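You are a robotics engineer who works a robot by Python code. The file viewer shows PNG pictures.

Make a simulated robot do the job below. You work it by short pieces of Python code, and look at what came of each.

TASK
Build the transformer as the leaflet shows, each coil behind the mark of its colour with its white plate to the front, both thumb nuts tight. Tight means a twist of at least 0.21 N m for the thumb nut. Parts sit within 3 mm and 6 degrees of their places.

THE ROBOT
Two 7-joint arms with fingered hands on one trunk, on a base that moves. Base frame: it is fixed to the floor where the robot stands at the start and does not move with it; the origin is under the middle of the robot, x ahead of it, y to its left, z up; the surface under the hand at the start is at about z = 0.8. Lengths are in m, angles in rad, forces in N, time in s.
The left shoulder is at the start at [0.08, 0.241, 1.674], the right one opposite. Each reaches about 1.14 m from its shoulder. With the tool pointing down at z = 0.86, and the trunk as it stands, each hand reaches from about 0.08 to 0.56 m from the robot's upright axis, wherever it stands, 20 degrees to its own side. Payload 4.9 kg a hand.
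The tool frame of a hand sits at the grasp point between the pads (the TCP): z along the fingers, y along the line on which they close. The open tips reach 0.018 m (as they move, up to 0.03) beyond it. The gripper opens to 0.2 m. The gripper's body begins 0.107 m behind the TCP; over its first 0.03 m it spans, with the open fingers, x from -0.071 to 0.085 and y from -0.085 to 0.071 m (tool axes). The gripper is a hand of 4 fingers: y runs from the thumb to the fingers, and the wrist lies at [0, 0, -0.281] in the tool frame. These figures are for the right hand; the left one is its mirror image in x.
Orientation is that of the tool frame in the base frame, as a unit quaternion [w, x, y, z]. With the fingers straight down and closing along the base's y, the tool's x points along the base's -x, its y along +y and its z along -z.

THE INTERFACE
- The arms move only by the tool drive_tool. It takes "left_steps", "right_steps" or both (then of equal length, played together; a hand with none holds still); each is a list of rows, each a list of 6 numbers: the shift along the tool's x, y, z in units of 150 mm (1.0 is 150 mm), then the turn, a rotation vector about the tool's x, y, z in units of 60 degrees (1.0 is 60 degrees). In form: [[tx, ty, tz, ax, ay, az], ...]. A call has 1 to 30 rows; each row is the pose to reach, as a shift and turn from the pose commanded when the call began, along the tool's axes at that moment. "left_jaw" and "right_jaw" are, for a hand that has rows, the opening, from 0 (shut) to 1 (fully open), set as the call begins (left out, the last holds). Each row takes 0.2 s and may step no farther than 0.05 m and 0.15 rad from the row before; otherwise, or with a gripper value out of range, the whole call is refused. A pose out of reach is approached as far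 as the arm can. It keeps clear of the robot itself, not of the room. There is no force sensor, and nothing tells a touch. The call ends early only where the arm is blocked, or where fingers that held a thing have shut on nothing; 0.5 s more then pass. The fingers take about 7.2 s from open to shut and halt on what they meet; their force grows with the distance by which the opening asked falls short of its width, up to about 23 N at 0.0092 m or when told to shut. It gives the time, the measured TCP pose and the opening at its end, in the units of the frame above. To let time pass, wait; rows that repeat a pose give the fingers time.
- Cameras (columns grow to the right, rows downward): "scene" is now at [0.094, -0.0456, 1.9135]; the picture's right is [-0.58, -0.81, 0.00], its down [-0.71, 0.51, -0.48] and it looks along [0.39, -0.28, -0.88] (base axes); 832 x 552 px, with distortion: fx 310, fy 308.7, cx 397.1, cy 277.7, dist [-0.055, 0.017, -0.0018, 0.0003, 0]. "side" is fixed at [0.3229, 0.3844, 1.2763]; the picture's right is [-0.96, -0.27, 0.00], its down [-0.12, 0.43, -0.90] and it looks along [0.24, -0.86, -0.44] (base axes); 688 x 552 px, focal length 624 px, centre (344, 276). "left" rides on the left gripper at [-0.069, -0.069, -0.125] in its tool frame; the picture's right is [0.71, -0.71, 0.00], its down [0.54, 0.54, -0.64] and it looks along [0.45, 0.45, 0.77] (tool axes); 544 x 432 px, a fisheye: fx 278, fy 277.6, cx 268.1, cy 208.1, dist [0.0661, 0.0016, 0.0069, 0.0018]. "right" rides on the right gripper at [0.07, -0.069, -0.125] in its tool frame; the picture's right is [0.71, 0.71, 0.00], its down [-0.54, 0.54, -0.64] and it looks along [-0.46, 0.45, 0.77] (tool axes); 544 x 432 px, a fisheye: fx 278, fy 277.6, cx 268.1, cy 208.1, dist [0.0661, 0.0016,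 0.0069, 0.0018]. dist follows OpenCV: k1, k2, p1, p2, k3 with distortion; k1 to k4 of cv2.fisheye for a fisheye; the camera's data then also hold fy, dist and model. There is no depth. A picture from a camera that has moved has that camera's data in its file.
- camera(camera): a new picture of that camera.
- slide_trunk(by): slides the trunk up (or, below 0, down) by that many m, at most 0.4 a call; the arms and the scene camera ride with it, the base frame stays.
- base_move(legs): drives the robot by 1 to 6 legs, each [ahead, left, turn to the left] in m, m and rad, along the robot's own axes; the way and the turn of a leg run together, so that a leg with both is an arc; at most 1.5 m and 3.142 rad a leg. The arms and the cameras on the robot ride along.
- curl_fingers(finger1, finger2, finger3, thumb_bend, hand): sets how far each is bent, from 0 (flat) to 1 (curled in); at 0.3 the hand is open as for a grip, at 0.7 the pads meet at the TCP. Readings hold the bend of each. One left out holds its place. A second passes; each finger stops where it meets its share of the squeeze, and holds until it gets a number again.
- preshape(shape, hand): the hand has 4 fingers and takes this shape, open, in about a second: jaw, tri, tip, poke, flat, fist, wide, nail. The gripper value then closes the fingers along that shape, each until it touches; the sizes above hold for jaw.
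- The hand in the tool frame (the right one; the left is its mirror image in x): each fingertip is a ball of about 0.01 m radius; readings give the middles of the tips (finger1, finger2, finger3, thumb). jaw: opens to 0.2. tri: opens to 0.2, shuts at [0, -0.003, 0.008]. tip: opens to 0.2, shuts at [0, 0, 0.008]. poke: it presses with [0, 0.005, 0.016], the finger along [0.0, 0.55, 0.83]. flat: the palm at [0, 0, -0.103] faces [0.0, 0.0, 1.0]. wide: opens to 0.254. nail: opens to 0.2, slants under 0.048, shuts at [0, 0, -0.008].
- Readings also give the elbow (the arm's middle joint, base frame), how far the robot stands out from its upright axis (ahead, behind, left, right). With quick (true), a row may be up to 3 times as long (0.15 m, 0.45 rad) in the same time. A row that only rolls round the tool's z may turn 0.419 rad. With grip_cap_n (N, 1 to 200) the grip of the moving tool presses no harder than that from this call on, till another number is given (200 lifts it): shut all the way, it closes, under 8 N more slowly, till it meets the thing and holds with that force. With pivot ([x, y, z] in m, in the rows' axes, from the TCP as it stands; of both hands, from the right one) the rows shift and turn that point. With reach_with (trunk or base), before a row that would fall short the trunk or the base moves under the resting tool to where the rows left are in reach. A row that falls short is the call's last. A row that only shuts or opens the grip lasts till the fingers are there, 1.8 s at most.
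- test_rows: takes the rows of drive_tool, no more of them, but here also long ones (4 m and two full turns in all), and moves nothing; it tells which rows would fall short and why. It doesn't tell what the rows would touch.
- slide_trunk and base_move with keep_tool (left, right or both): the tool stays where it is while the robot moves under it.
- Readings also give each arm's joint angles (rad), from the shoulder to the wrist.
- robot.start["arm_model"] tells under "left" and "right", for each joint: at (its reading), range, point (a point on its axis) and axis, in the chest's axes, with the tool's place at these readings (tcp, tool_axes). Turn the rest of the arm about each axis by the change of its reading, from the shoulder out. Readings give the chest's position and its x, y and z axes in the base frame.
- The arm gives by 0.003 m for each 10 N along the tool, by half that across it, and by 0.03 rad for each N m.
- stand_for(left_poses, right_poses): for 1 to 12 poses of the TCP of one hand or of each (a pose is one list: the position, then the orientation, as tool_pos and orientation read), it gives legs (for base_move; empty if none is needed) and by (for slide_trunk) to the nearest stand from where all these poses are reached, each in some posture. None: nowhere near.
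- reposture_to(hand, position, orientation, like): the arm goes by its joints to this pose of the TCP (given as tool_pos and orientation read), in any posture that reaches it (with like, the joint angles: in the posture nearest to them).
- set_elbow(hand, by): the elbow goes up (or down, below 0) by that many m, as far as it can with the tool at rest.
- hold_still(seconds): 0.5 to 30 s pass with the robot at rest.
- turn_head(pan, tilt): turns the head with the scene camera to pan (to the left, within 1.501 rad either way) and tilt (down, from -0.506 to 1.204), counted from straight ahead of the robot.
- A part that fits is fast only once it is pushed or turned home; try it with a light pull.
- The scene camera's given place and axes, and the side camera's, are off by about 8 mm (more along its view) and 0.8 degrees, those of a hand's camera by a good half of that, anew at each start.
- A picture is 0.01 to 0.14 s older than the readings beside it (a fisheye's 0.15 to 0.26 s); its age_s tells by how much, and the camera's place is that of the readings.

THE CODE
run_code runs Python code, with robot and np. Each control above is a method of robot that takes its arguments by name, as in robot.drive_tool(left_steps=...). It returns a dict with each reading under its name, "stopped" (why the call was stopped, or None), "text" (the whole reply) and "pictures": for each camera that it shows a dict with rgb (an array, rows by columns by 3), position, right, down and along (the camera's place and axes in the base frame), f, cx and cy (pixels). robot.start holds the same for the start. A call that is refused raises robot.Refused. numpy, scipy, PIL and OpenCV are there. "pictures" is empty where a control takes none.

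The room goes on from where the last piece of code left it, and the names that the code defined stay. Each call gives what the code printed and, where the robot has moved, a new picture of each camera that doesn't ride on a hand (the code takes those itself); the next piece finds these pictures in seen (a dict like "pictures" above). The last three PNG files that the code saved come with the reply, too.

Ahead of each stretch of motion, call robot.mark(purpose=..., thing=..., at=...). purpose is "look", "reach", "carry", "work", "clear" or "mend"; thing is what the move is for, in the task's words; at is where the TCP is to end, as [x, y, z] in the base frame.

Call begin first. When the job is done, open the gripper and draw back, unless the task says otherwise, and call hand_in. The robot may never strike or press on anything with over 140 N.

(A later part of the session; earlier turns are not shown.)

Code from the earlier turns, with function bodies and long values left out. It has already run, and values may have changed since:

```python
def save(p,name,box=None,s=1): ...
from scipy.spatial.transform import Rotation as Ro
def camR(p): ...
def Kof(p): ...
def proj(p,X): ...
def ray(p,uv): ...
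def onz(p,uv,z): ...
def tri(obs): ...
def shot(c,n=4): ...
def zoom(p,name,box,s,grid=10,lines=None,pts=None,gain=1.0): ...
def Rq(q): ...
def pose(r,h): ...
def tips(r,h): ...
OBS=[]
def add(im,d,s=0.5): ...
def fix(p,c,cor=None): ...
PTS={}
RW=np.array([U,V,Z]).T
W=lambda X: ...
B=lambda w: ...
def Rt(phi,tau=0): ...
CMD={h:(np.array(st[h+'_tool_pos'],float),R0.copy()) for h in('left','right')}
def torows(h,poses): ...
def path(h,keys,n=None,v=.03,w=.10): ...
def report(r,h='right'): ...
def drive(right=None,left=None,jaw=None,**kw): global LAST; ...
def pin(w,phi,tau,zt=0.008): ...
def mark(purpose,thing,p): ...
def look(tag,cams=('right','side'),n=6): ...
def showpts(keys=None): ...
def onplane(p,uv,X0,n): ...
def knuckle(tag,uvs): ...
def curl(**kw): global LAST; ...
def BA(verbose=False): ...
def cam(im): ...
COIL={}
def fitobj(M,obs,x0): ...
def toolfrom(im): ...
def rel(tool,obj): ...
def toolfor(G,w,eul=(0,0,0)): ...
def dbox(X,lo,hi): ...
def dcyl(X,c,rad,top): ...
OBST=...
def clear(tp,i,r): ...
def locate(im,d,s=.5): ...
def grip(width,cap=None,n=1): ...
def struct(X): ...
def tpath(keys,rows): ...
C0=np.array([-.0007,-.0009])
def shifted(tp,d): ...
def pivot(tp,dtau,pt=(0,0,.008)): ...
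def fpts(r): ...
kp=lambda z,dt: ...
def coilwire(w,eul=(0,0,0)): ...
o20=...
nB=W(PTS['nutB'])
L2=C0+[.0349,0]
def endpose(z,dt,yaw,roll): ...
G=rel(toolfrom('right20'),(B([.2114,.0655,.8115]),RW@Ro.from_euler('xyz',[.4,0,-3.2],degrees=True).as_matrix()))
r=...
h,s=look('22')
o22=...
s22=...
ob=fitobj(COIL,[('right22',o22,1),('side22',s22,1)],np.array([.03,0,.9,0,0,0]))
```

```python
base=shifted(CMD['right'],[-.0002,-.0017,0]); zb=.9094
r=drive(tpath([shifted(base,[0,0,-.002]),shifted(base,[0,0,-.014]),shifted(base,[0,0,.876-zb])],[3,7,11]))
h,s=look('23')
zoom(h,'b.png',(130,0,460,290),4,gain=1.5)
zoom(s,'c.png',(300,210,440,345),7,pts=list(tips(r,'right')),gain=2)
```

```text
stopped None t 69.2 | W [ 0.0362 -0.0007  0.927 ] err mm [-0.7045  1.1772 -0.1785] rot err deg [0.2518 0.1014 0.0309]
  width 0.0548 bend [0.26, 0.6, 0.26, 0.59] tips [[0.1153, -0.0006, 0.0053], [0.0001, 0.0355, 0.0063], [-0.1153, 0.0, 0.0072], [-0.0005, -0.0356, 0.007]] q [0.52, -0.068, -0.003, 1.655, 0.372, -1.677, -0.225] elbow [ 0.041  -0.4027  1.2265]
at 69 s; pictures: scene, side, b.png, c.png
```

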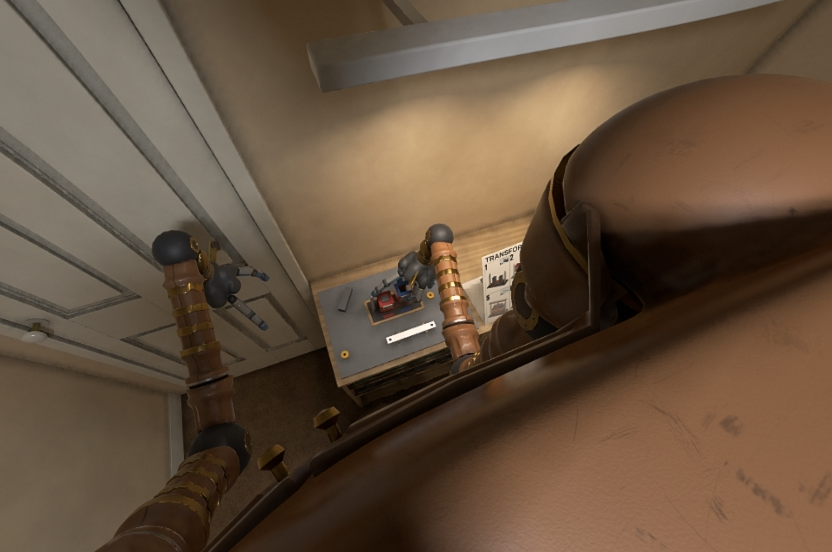

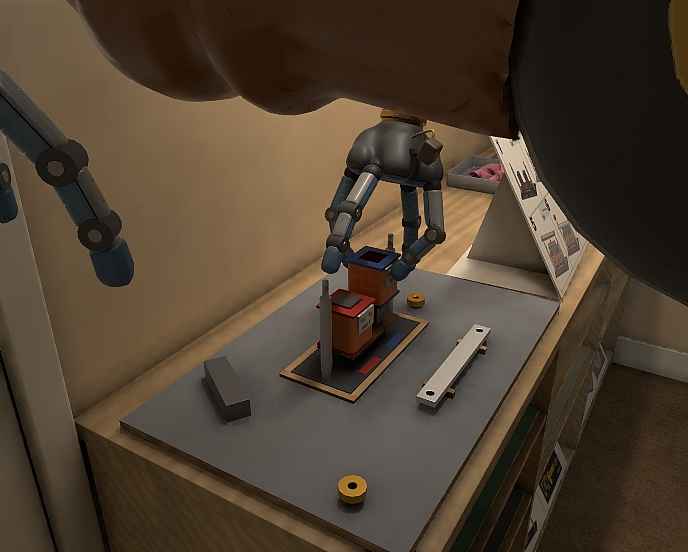

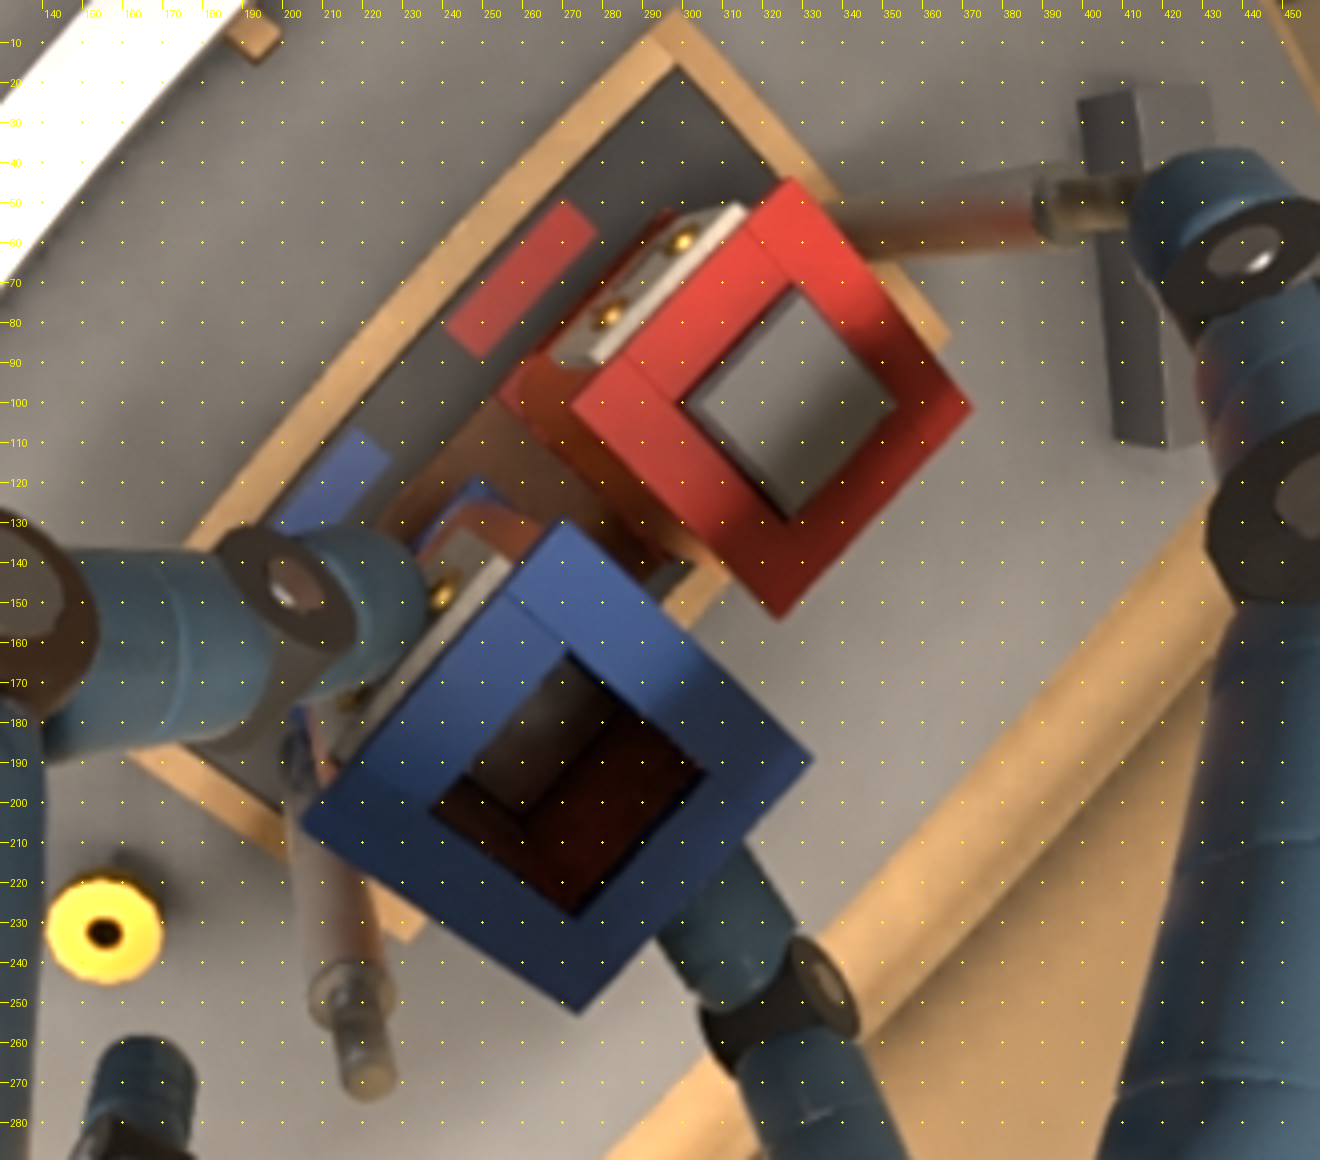

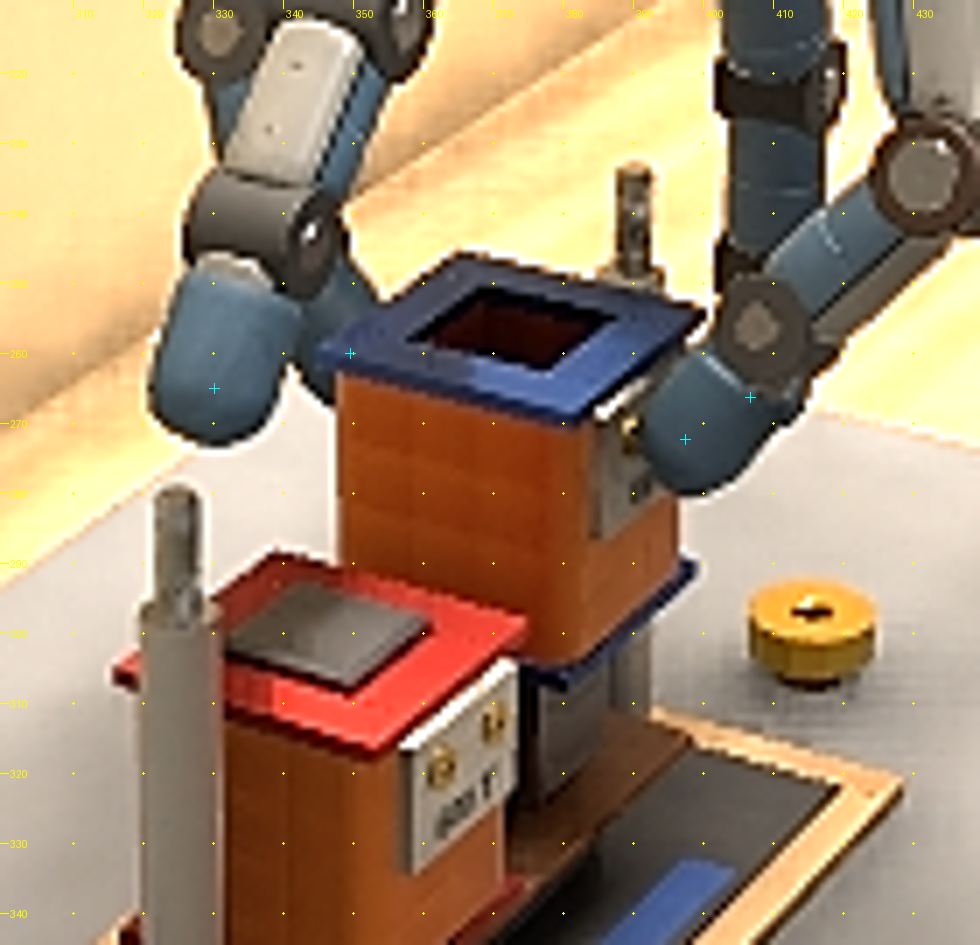

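```python
def kp(z,dt,yaw,roll):
    tp=pivot(shifted(base,[0,0,z-zb]),dt,(0,0,.007)); c=tp[0]+tp[1][:,2]*.007
    D=RW@Ro.from_euler('xz',[roll,yaw],degrees=True).as_matrix()@RW.T
    return c+D@(tp[0]-c),D@tp[1]
pp=tpath([kp(.866,-4.2,2.6,3.2),kp(.844,-4.3,2.8,4.2)],[4,10])
for tp in pp: print(clear(tp,0,.1153),clear(tp,2,.1153))
r=drive(pp)
h,s=look('24')
zoom(h,'b.png',(130,0,460,330),3.6,gain=1.5)
zoom(s,'c.png',(300,220,450,365),7,lines=coilwire([*L2,.843]),gain=2)
```

```text
{'postL': 7.4} {}
{'postL': 8.3} {}
{'postL': 9.0} {'nutB': 27.8}
{'postL': 8.3} {'nutB': 23.7}
{'postL': 6.1} {'nutB': 20.2}
{'postL': 4.1} {'nutB': 15.7}
{'postL': 3.5} {'mat': 26.1, 'nutB': 11.2}
{'postL': 3.6} {'mat': 21.7, 'nutB': 7.2, 'frame': 29.8}
{'postL': 3.7} {'mat': 18.5, 'nutB': 4.5, 'frame': 27.8}
{'postL': 3.7, 'red': 29.9} {'mat': 17.3, 'nutB': 3.5, 'frame': 27.1}
stopped None t 71.4 | W [ 0.0376 -0.0026  0.8965] err mm [ 0.2589 -0.3904  1.5486] rot err deg [-0.4171  0.2374 -0.4386]
  width 0.0549 bend [0.26, 0.6, 0.26, 0.59] tips [[0.1153, -0.0006, 0.0053], [-0.0016, 0.0353, 0.0069], [-0.1153, 0.0, 0.0072], [-0.0005, -0.0356, 0.007]] q [0.541, -0.068, 0.028, 1.553, 0.456, -1.59, -0.372] elbow [ 0.0452 -0.4028  1.225 ]
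at 71 s; pictures: scene, side, b.png, c.png
```

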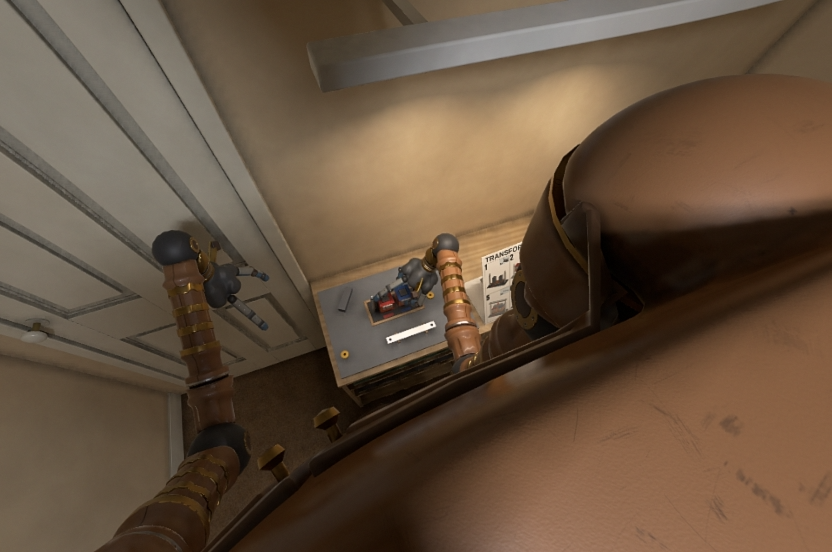

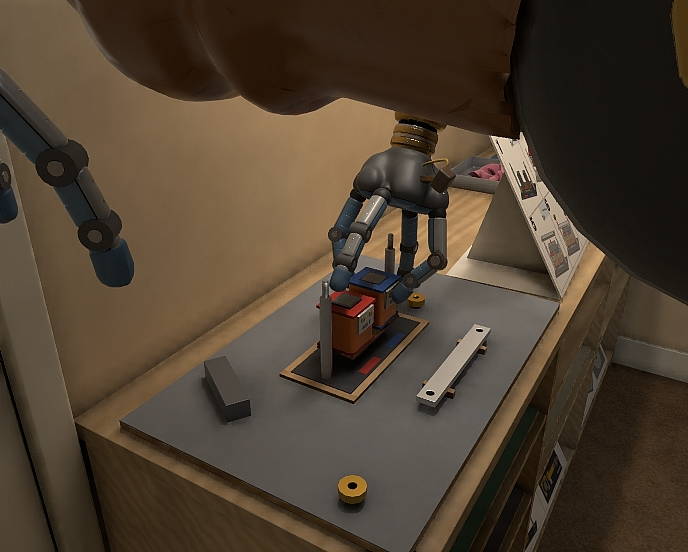

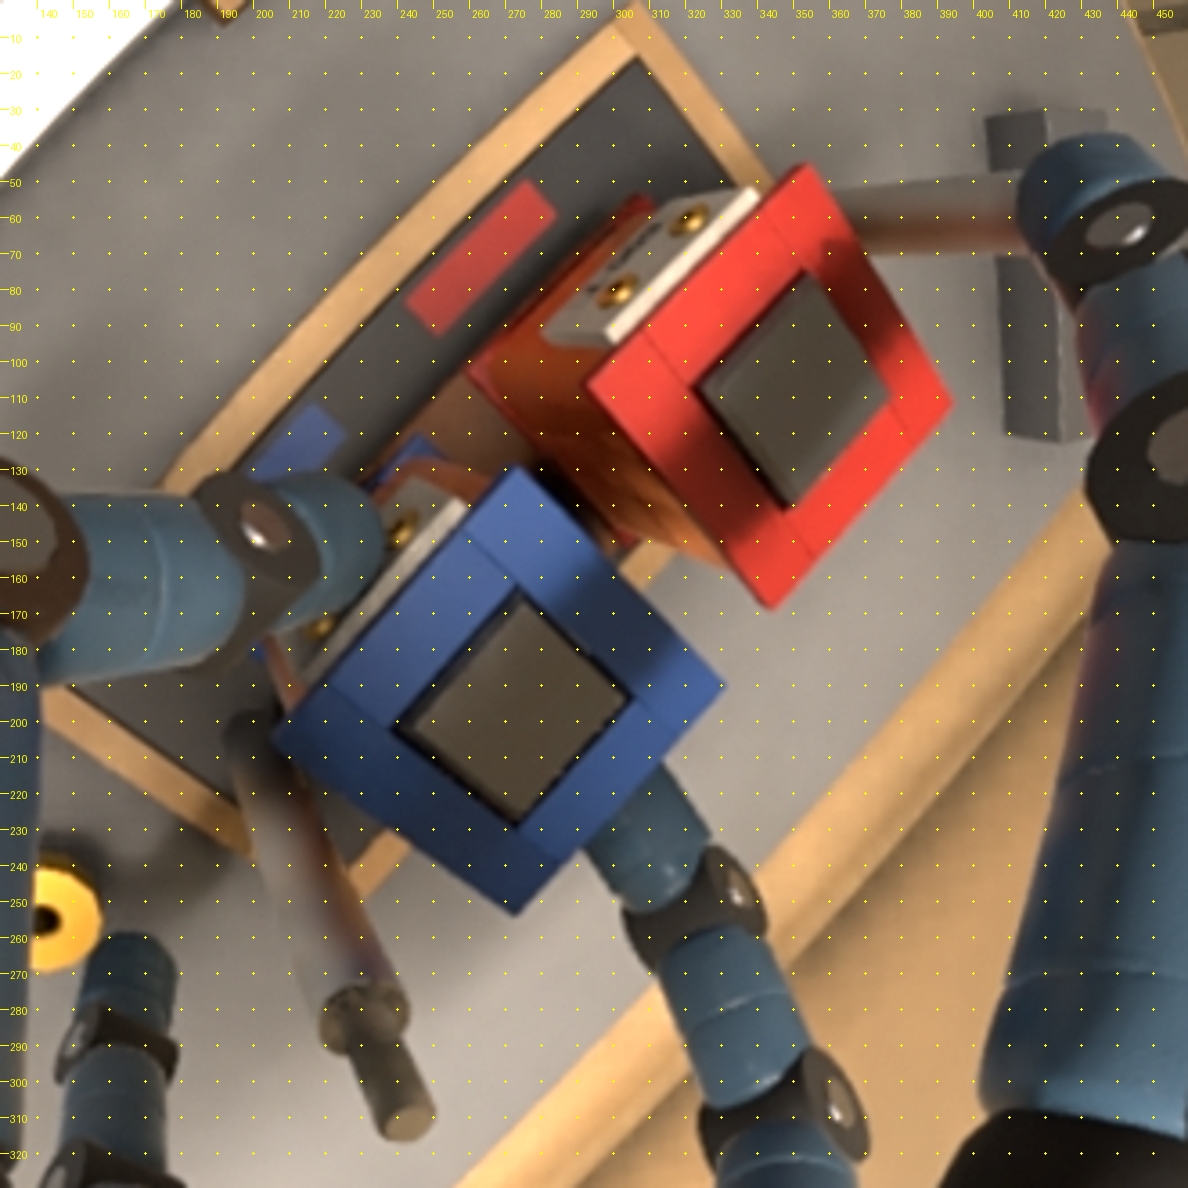

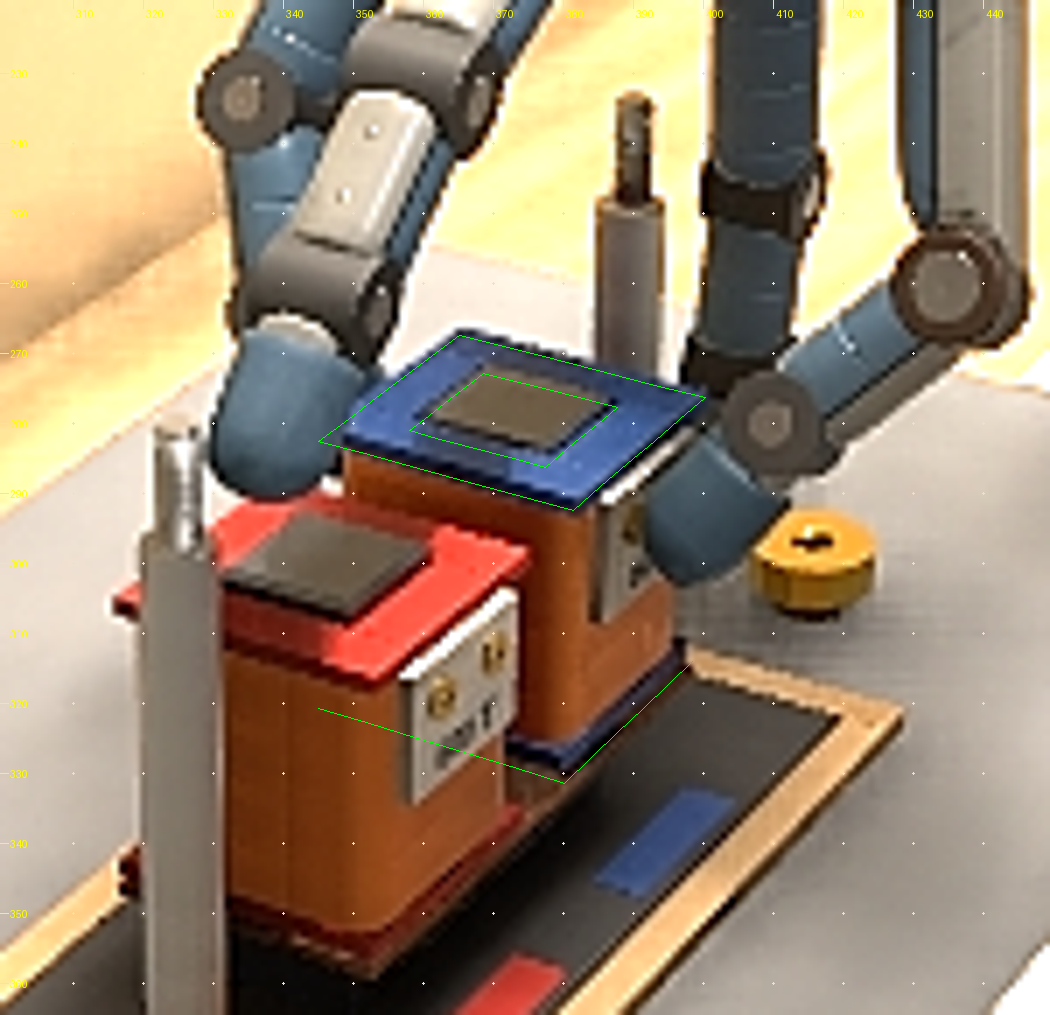

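```python
up=pin([-.04,.02,.99],6,0)
mark('clear','blue coil',up)
c=CMD['right']
r=drive(tpath([shifted(c,[0,0,-.0008]),shifted(c,[0,0,-.0006]),shifted(c,[0,0,.012]),pin([L2[0],0,.955],3,-22),up],[1,4,7,12,19]),jaw=.4)
if not r['stopped']:
    LAST=r=robot.preshape(shape='jaw',hand='right'); report(r)
h,s=look('25')
zoom(h,'a.png',(0,0,544,432),2.5,grid=50,pts=[PTS[k] for k in('pL','pR','y1','y2','y3','y4','nutB')],gain=1.3)
zoom(s,'c.png',(300,220,450,365),7,lines=coilwire([*L2,.843]),gain=1.7)
```

```text
stopped None t 77.3 | W [-0.0396  0.0196  0.9987] err mm [ 0.4143 -0.4364  0.7   ] rot err deg [ 0.0948 -0.0644  0.1222]
  width 0.0816 bend [0.0, 0.54, 0.0, 0.54] tips [[0.1451, -0.0001, -0.0129], [0.0003, 0.0495, 0.0076], [-0.1455, -0.0002, -0.0133], [-0.0002, -0.0502, 0.0073]] q [0.297, -0.033, -0.199, 1.836, -0.007, -1.799, 0.065] elbow [ 0.0343 -0.3908  1.2219]
stopped None t 78.2 | W [-0.0396  0.0195  0.9987] err mm [ 0.4413 -0.5327  0.7   ] rot err deg [ 0.0948 -0.0644  0.1222]
  width 0.1905 bend [0.3, 0.31, 0.29, 0.32] tips [[0.1098, -0.0006, 0.0084], [0.0006, 0.1078, 0.0077], [-0.1106, -0.0001, 0.0078], [-0.0004, -0.1071, 0.0087]] q [0.297, -0.033, -0.199, 1.836, -0.007, -1.799, 0.065] elbow [ 0.0343 -0.3908  1.2219]
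at 78 s; pictures: scene, side, a.png, c.png
```

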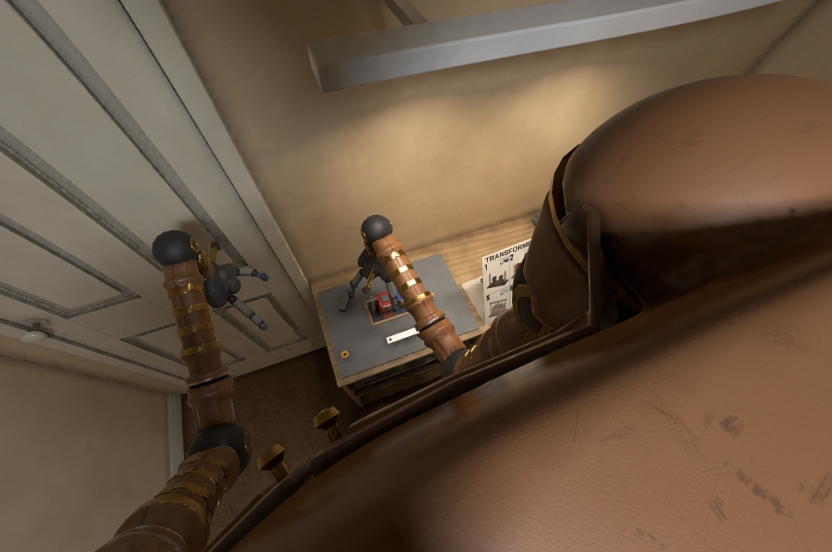

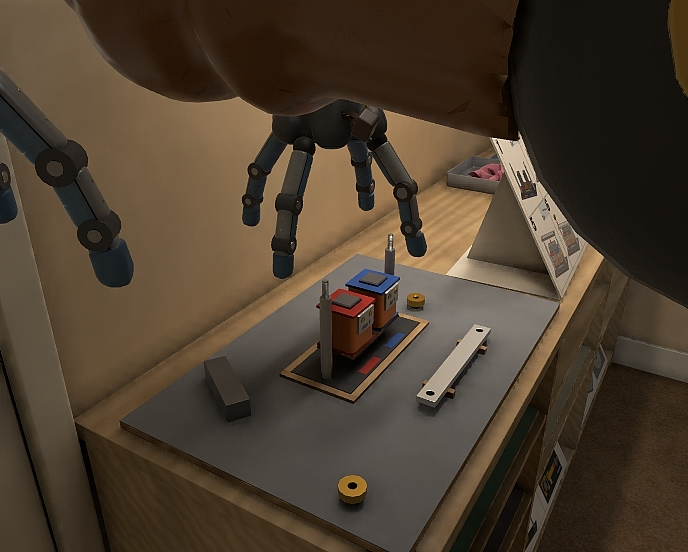

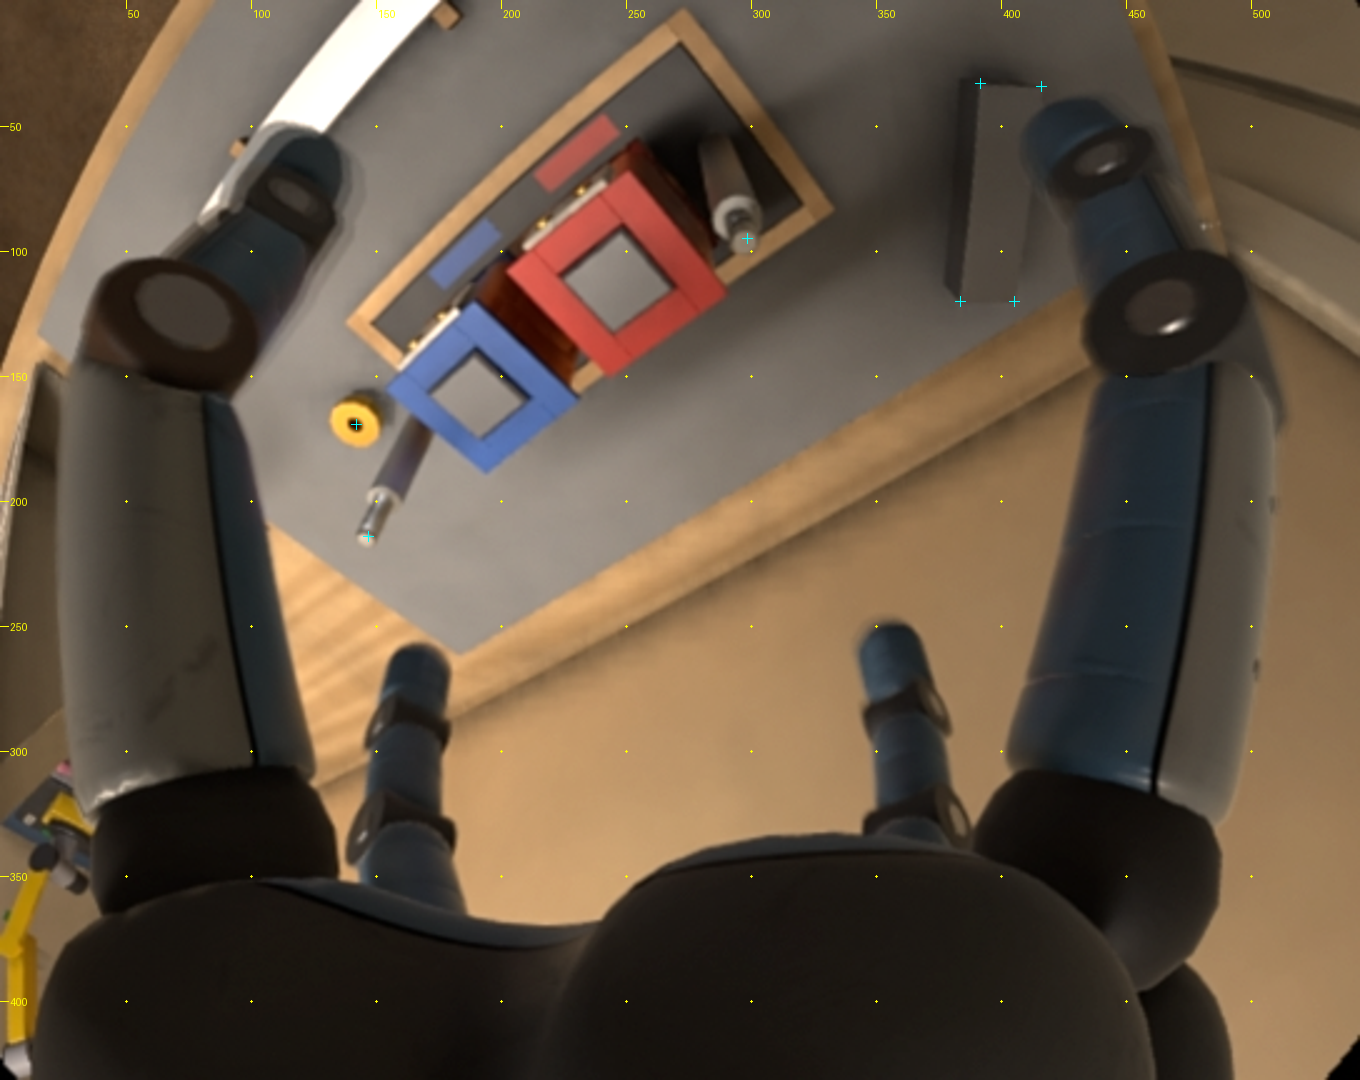

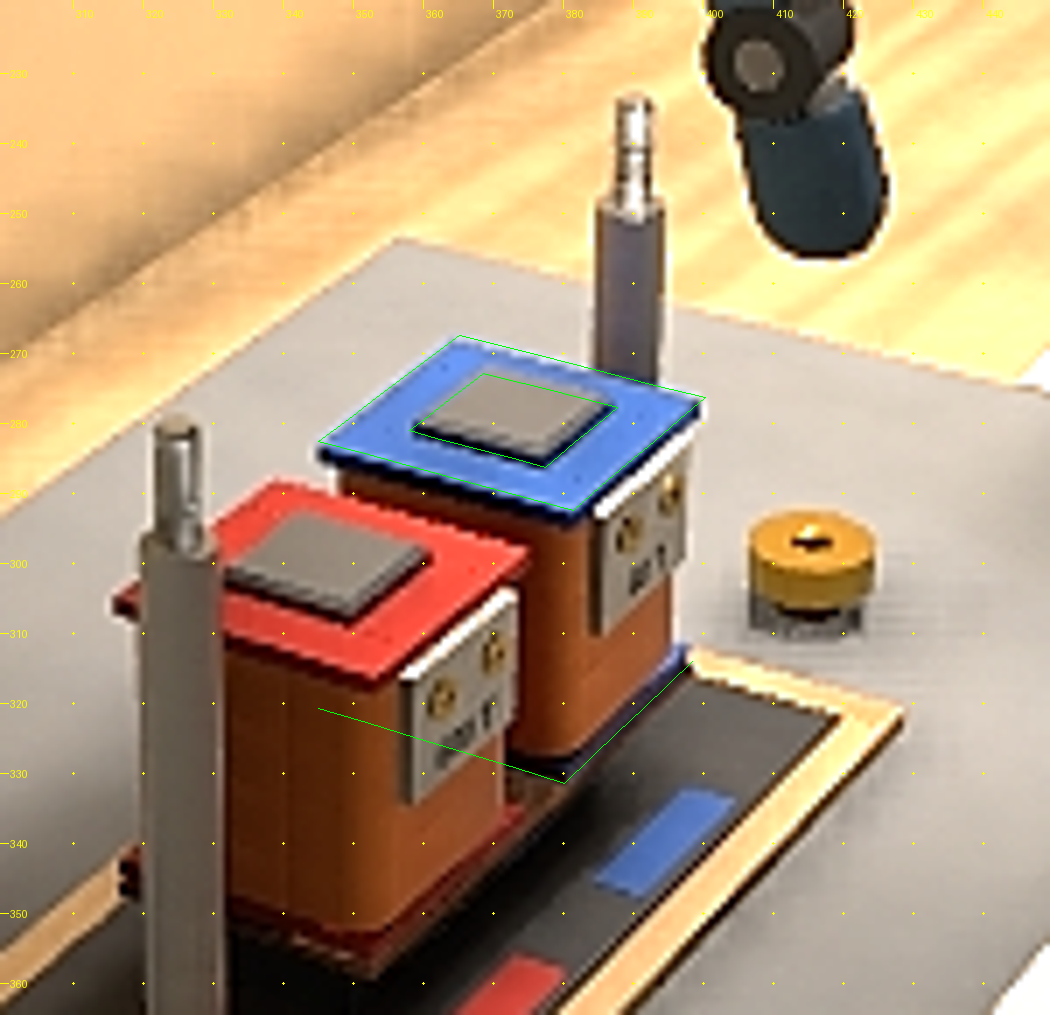

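```python
yc=W(np.mean([PTS['y%d'%i] for i in(1,2,3,4)],0)); d=W(PTS['y3'])-W(PTS['y2'])+W(PTS['y4'])-W(PTS['y1']); ya=np.degrees(np.arctan2(d[1],d[0])); print(yc,ya)
gp=pin([yc[0],yc[1],.827],ya-45,0)
mark('reach','yoke',gp)
r=drive(tpath([pin([-.15,.074,.975],11,0),pin([yc[0],yc[1],.915],ya-45,0),pin([yc[0],yc[1],.858],ya-45,0)],[11,17,23]),jaw=.35)
h,s=look('26')
zoom(h,'a.png',(0,0,544,432),2.5,grid=50,pts=[PTS[k] for k in('pL','pR','y1','y2','y3','y4','nutB','oBL','oFL','oBR')],gain=1.5)
zoom(h,'b.png',(190,60,350,240),6,gain=2.2,pts=[PTS[k] for k in('y1','y2','y3','y4')])
```

```text
[-0.1716  0.084   0.8359] 57.002716756666466
stopped None t 83.2 | W [-0.1726  0.0838  0.8663] err mm [-1.0067 -0.1262  0.3   ] rot err deg [-0.0387  0.1573 -0.2753]
  width 0.0695 bend [0.56, 0.56, 0.56, 0.56] tips [[0.0448, 0.0002, 0.0081], [-0.0001, 0.0456, 0.0083], [-0.0455, 0.0003, 0.0082], [-0.0005, -0.0463, 0.0076]] q [0.157, 0.223, -0.374, 1.225, 0.084, -1.429, 0.264] elbow [ 0.0086 -0.2804  1.2442]
at 83 s; pictures: scene, side, a.png, b.png
```

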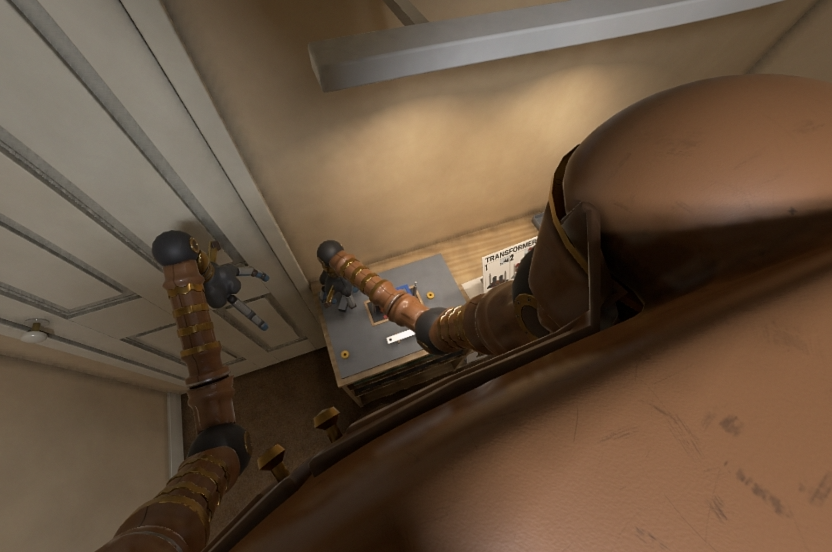

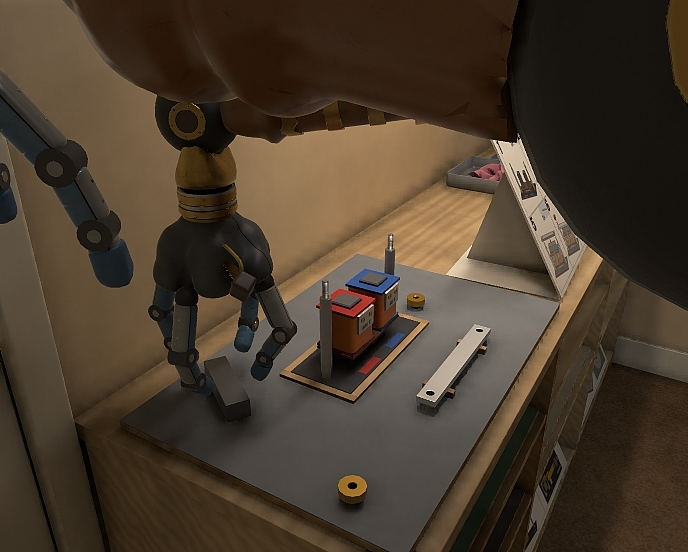

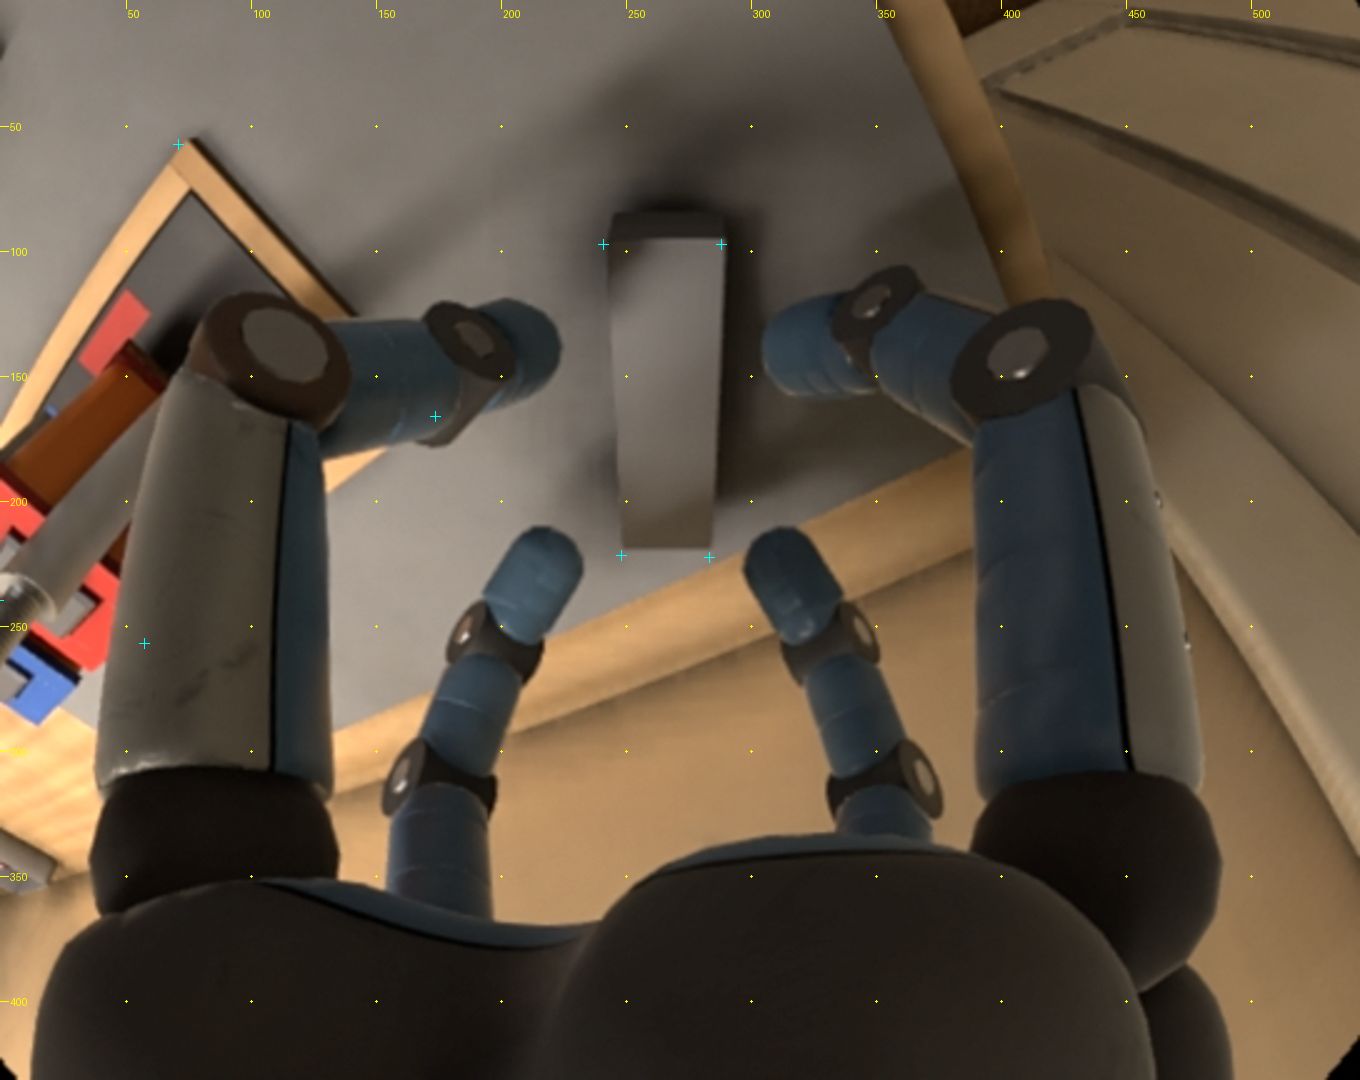

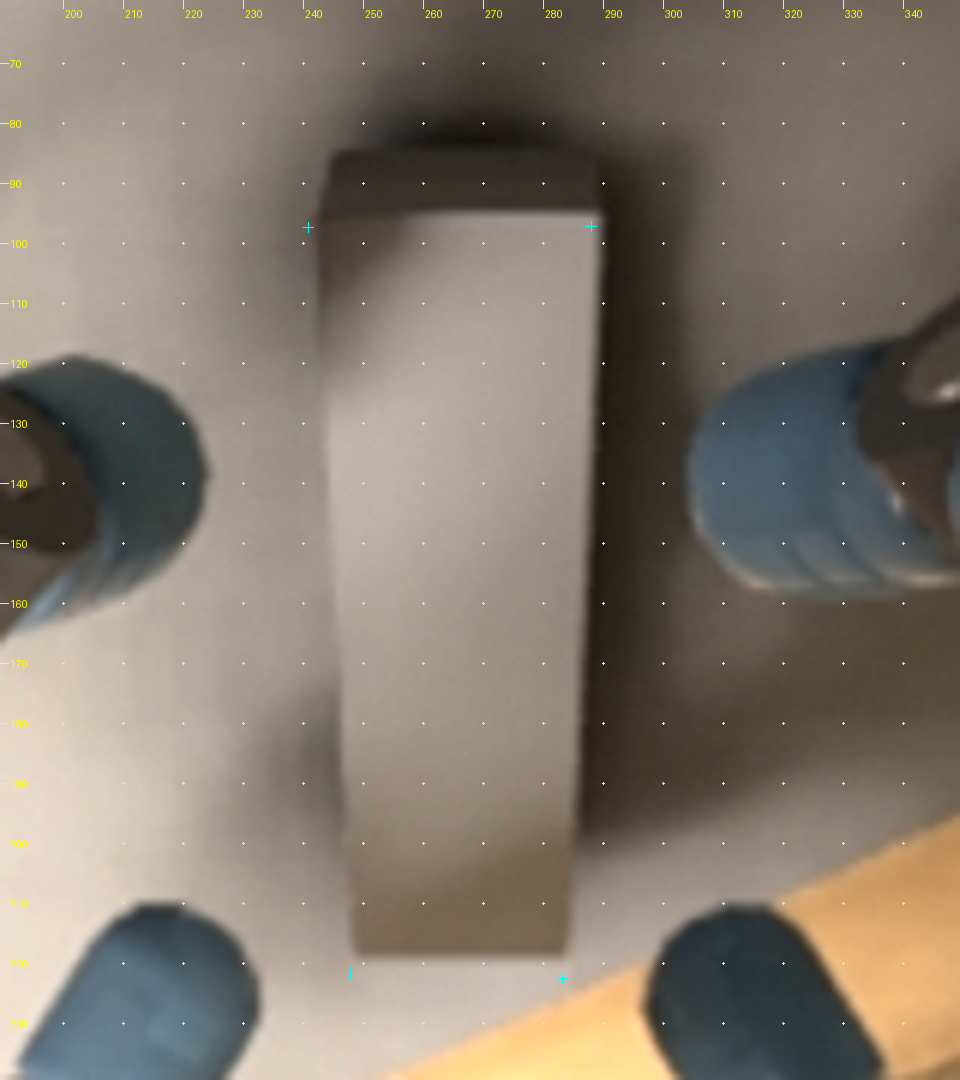

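```python
locate('right26',dict(y2=(242.2,95),y1=(289.6,94.5),y4=(284,218.7),y3=(248.2,218.7),oFL=(73.7,56.3),iFL=(76,75)))
print(W(onz(cam('right26'),[(242.2,95),(289.6,94.5),(284,218.7),(248.2,218.7)],.8355)), W(toolfrom('right26')[0])-W(CMD['right'][0]))
gp=pin([yc[0]-.0004,yc[1]-.0004,.827],ya-45,0)
r=drive(path('right',[gp],n=5))
if not r['stopped'] and np.linalg.norm(pose(r,'right')[0]-gp[0])<.003:
    r=grip(0,20,13)
    h,s=look('27')
    zoom(h,'a.png',(180,80,360,270),5,gain=2.2)
    if not r['stopped'] and .035<r['right_width']<.055:
        mark('carry','yoke',pin([C0[0],C0[1],.9196],-45,0))
        r=drive(path('right',[shifted(gp,[0,0,.025])],n=5))
        h,s=look('28')
        zoom(h,'b.png',(180,80,360,270),5,gain=2.2)
        zoom(s,'c.png',(160,290,310,430),7,gain=2.2)
```

```text
jit [-0.5058  1.9966 -1.5362 -1.0611 -1.0656 -0.0621] res [ 0.1 -0.1 -0.6  0.3  0.   0.9  0.8  0.1 -0.2 -0.8 -0.4  0.1]
[[-0.1867  0.0357  0.8355]
 [-0.2099  0.0505  0.8355]
 [-0.1565  0.1323  0.8355]
 [-0.133   0.117   0.8355]] [0.0006 0.0013 0.002 ]
stopped None t 84.4 | W [-0.1723  0.0853  0.8336] err mm [-0.2825  1.7142 -1.4   ] rot err deg [-0.098   0.0593 -0.1134]
  width 0.0695 bend [0.56, 0.56, 0.56, 0.56] tips [[0.0448, 0.0002, 0.0081], [-0.0001, 0.0456, 0.0083], [-0.0455, 0.0003, 0.0082], [-0.0005, -0.0463, 0.0076]] q [0.141, 0.248, -0.374, 1.114, 0.094, -1.342, 0.269] elbow [ 0.0063 -0.2691  1.2497]
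stopped None t 89.5 | W [-0.1715  0.0848  0.8344] err mm [ 0.4838  1.2016 -0.6   ] rot err deg [ 0.0207  0.2553 -0.2753]
  width 0.0394 bend [0.65, 0.65, 0.65, 0.62] tips [[0.0238, 0.005, 0.0063], [0.0034, 0.0238, 0.0067], [-0.0255, -0.0043, 0.0059], [-0.0002, -0.0275, 0.0071]] q [0.143, 0.244, -0.372, 1.119, 0.093, -1.344, 0.265] elbow [ 0.0073 -0.2712  1.2482]
stopped None t 91.7 | W [-0.1722  0.0848  0.8594] err mm [-0.2442  1.2058 -0.6   ] rot err deg [ 0.0207  0.2555 -0.1971]
  width 0.0397 bend [0.65, 0.65, 0.65, 0.62] tips [[0.0238, 0.0059, 0.0066], [0.0034, 0.0238, 0.0067], [-0.0266, -0.0042, 0.0063], [-0.0008, -0.0279, 0.0076]] q [0.152, 0.225, -0.368, 1.206, 0.084, -1.414, 0.262] elbow [ 0.008  -0.2793  1.2445]
at 92 s; pictures: scene, side, a.png, b.png, c.png
```

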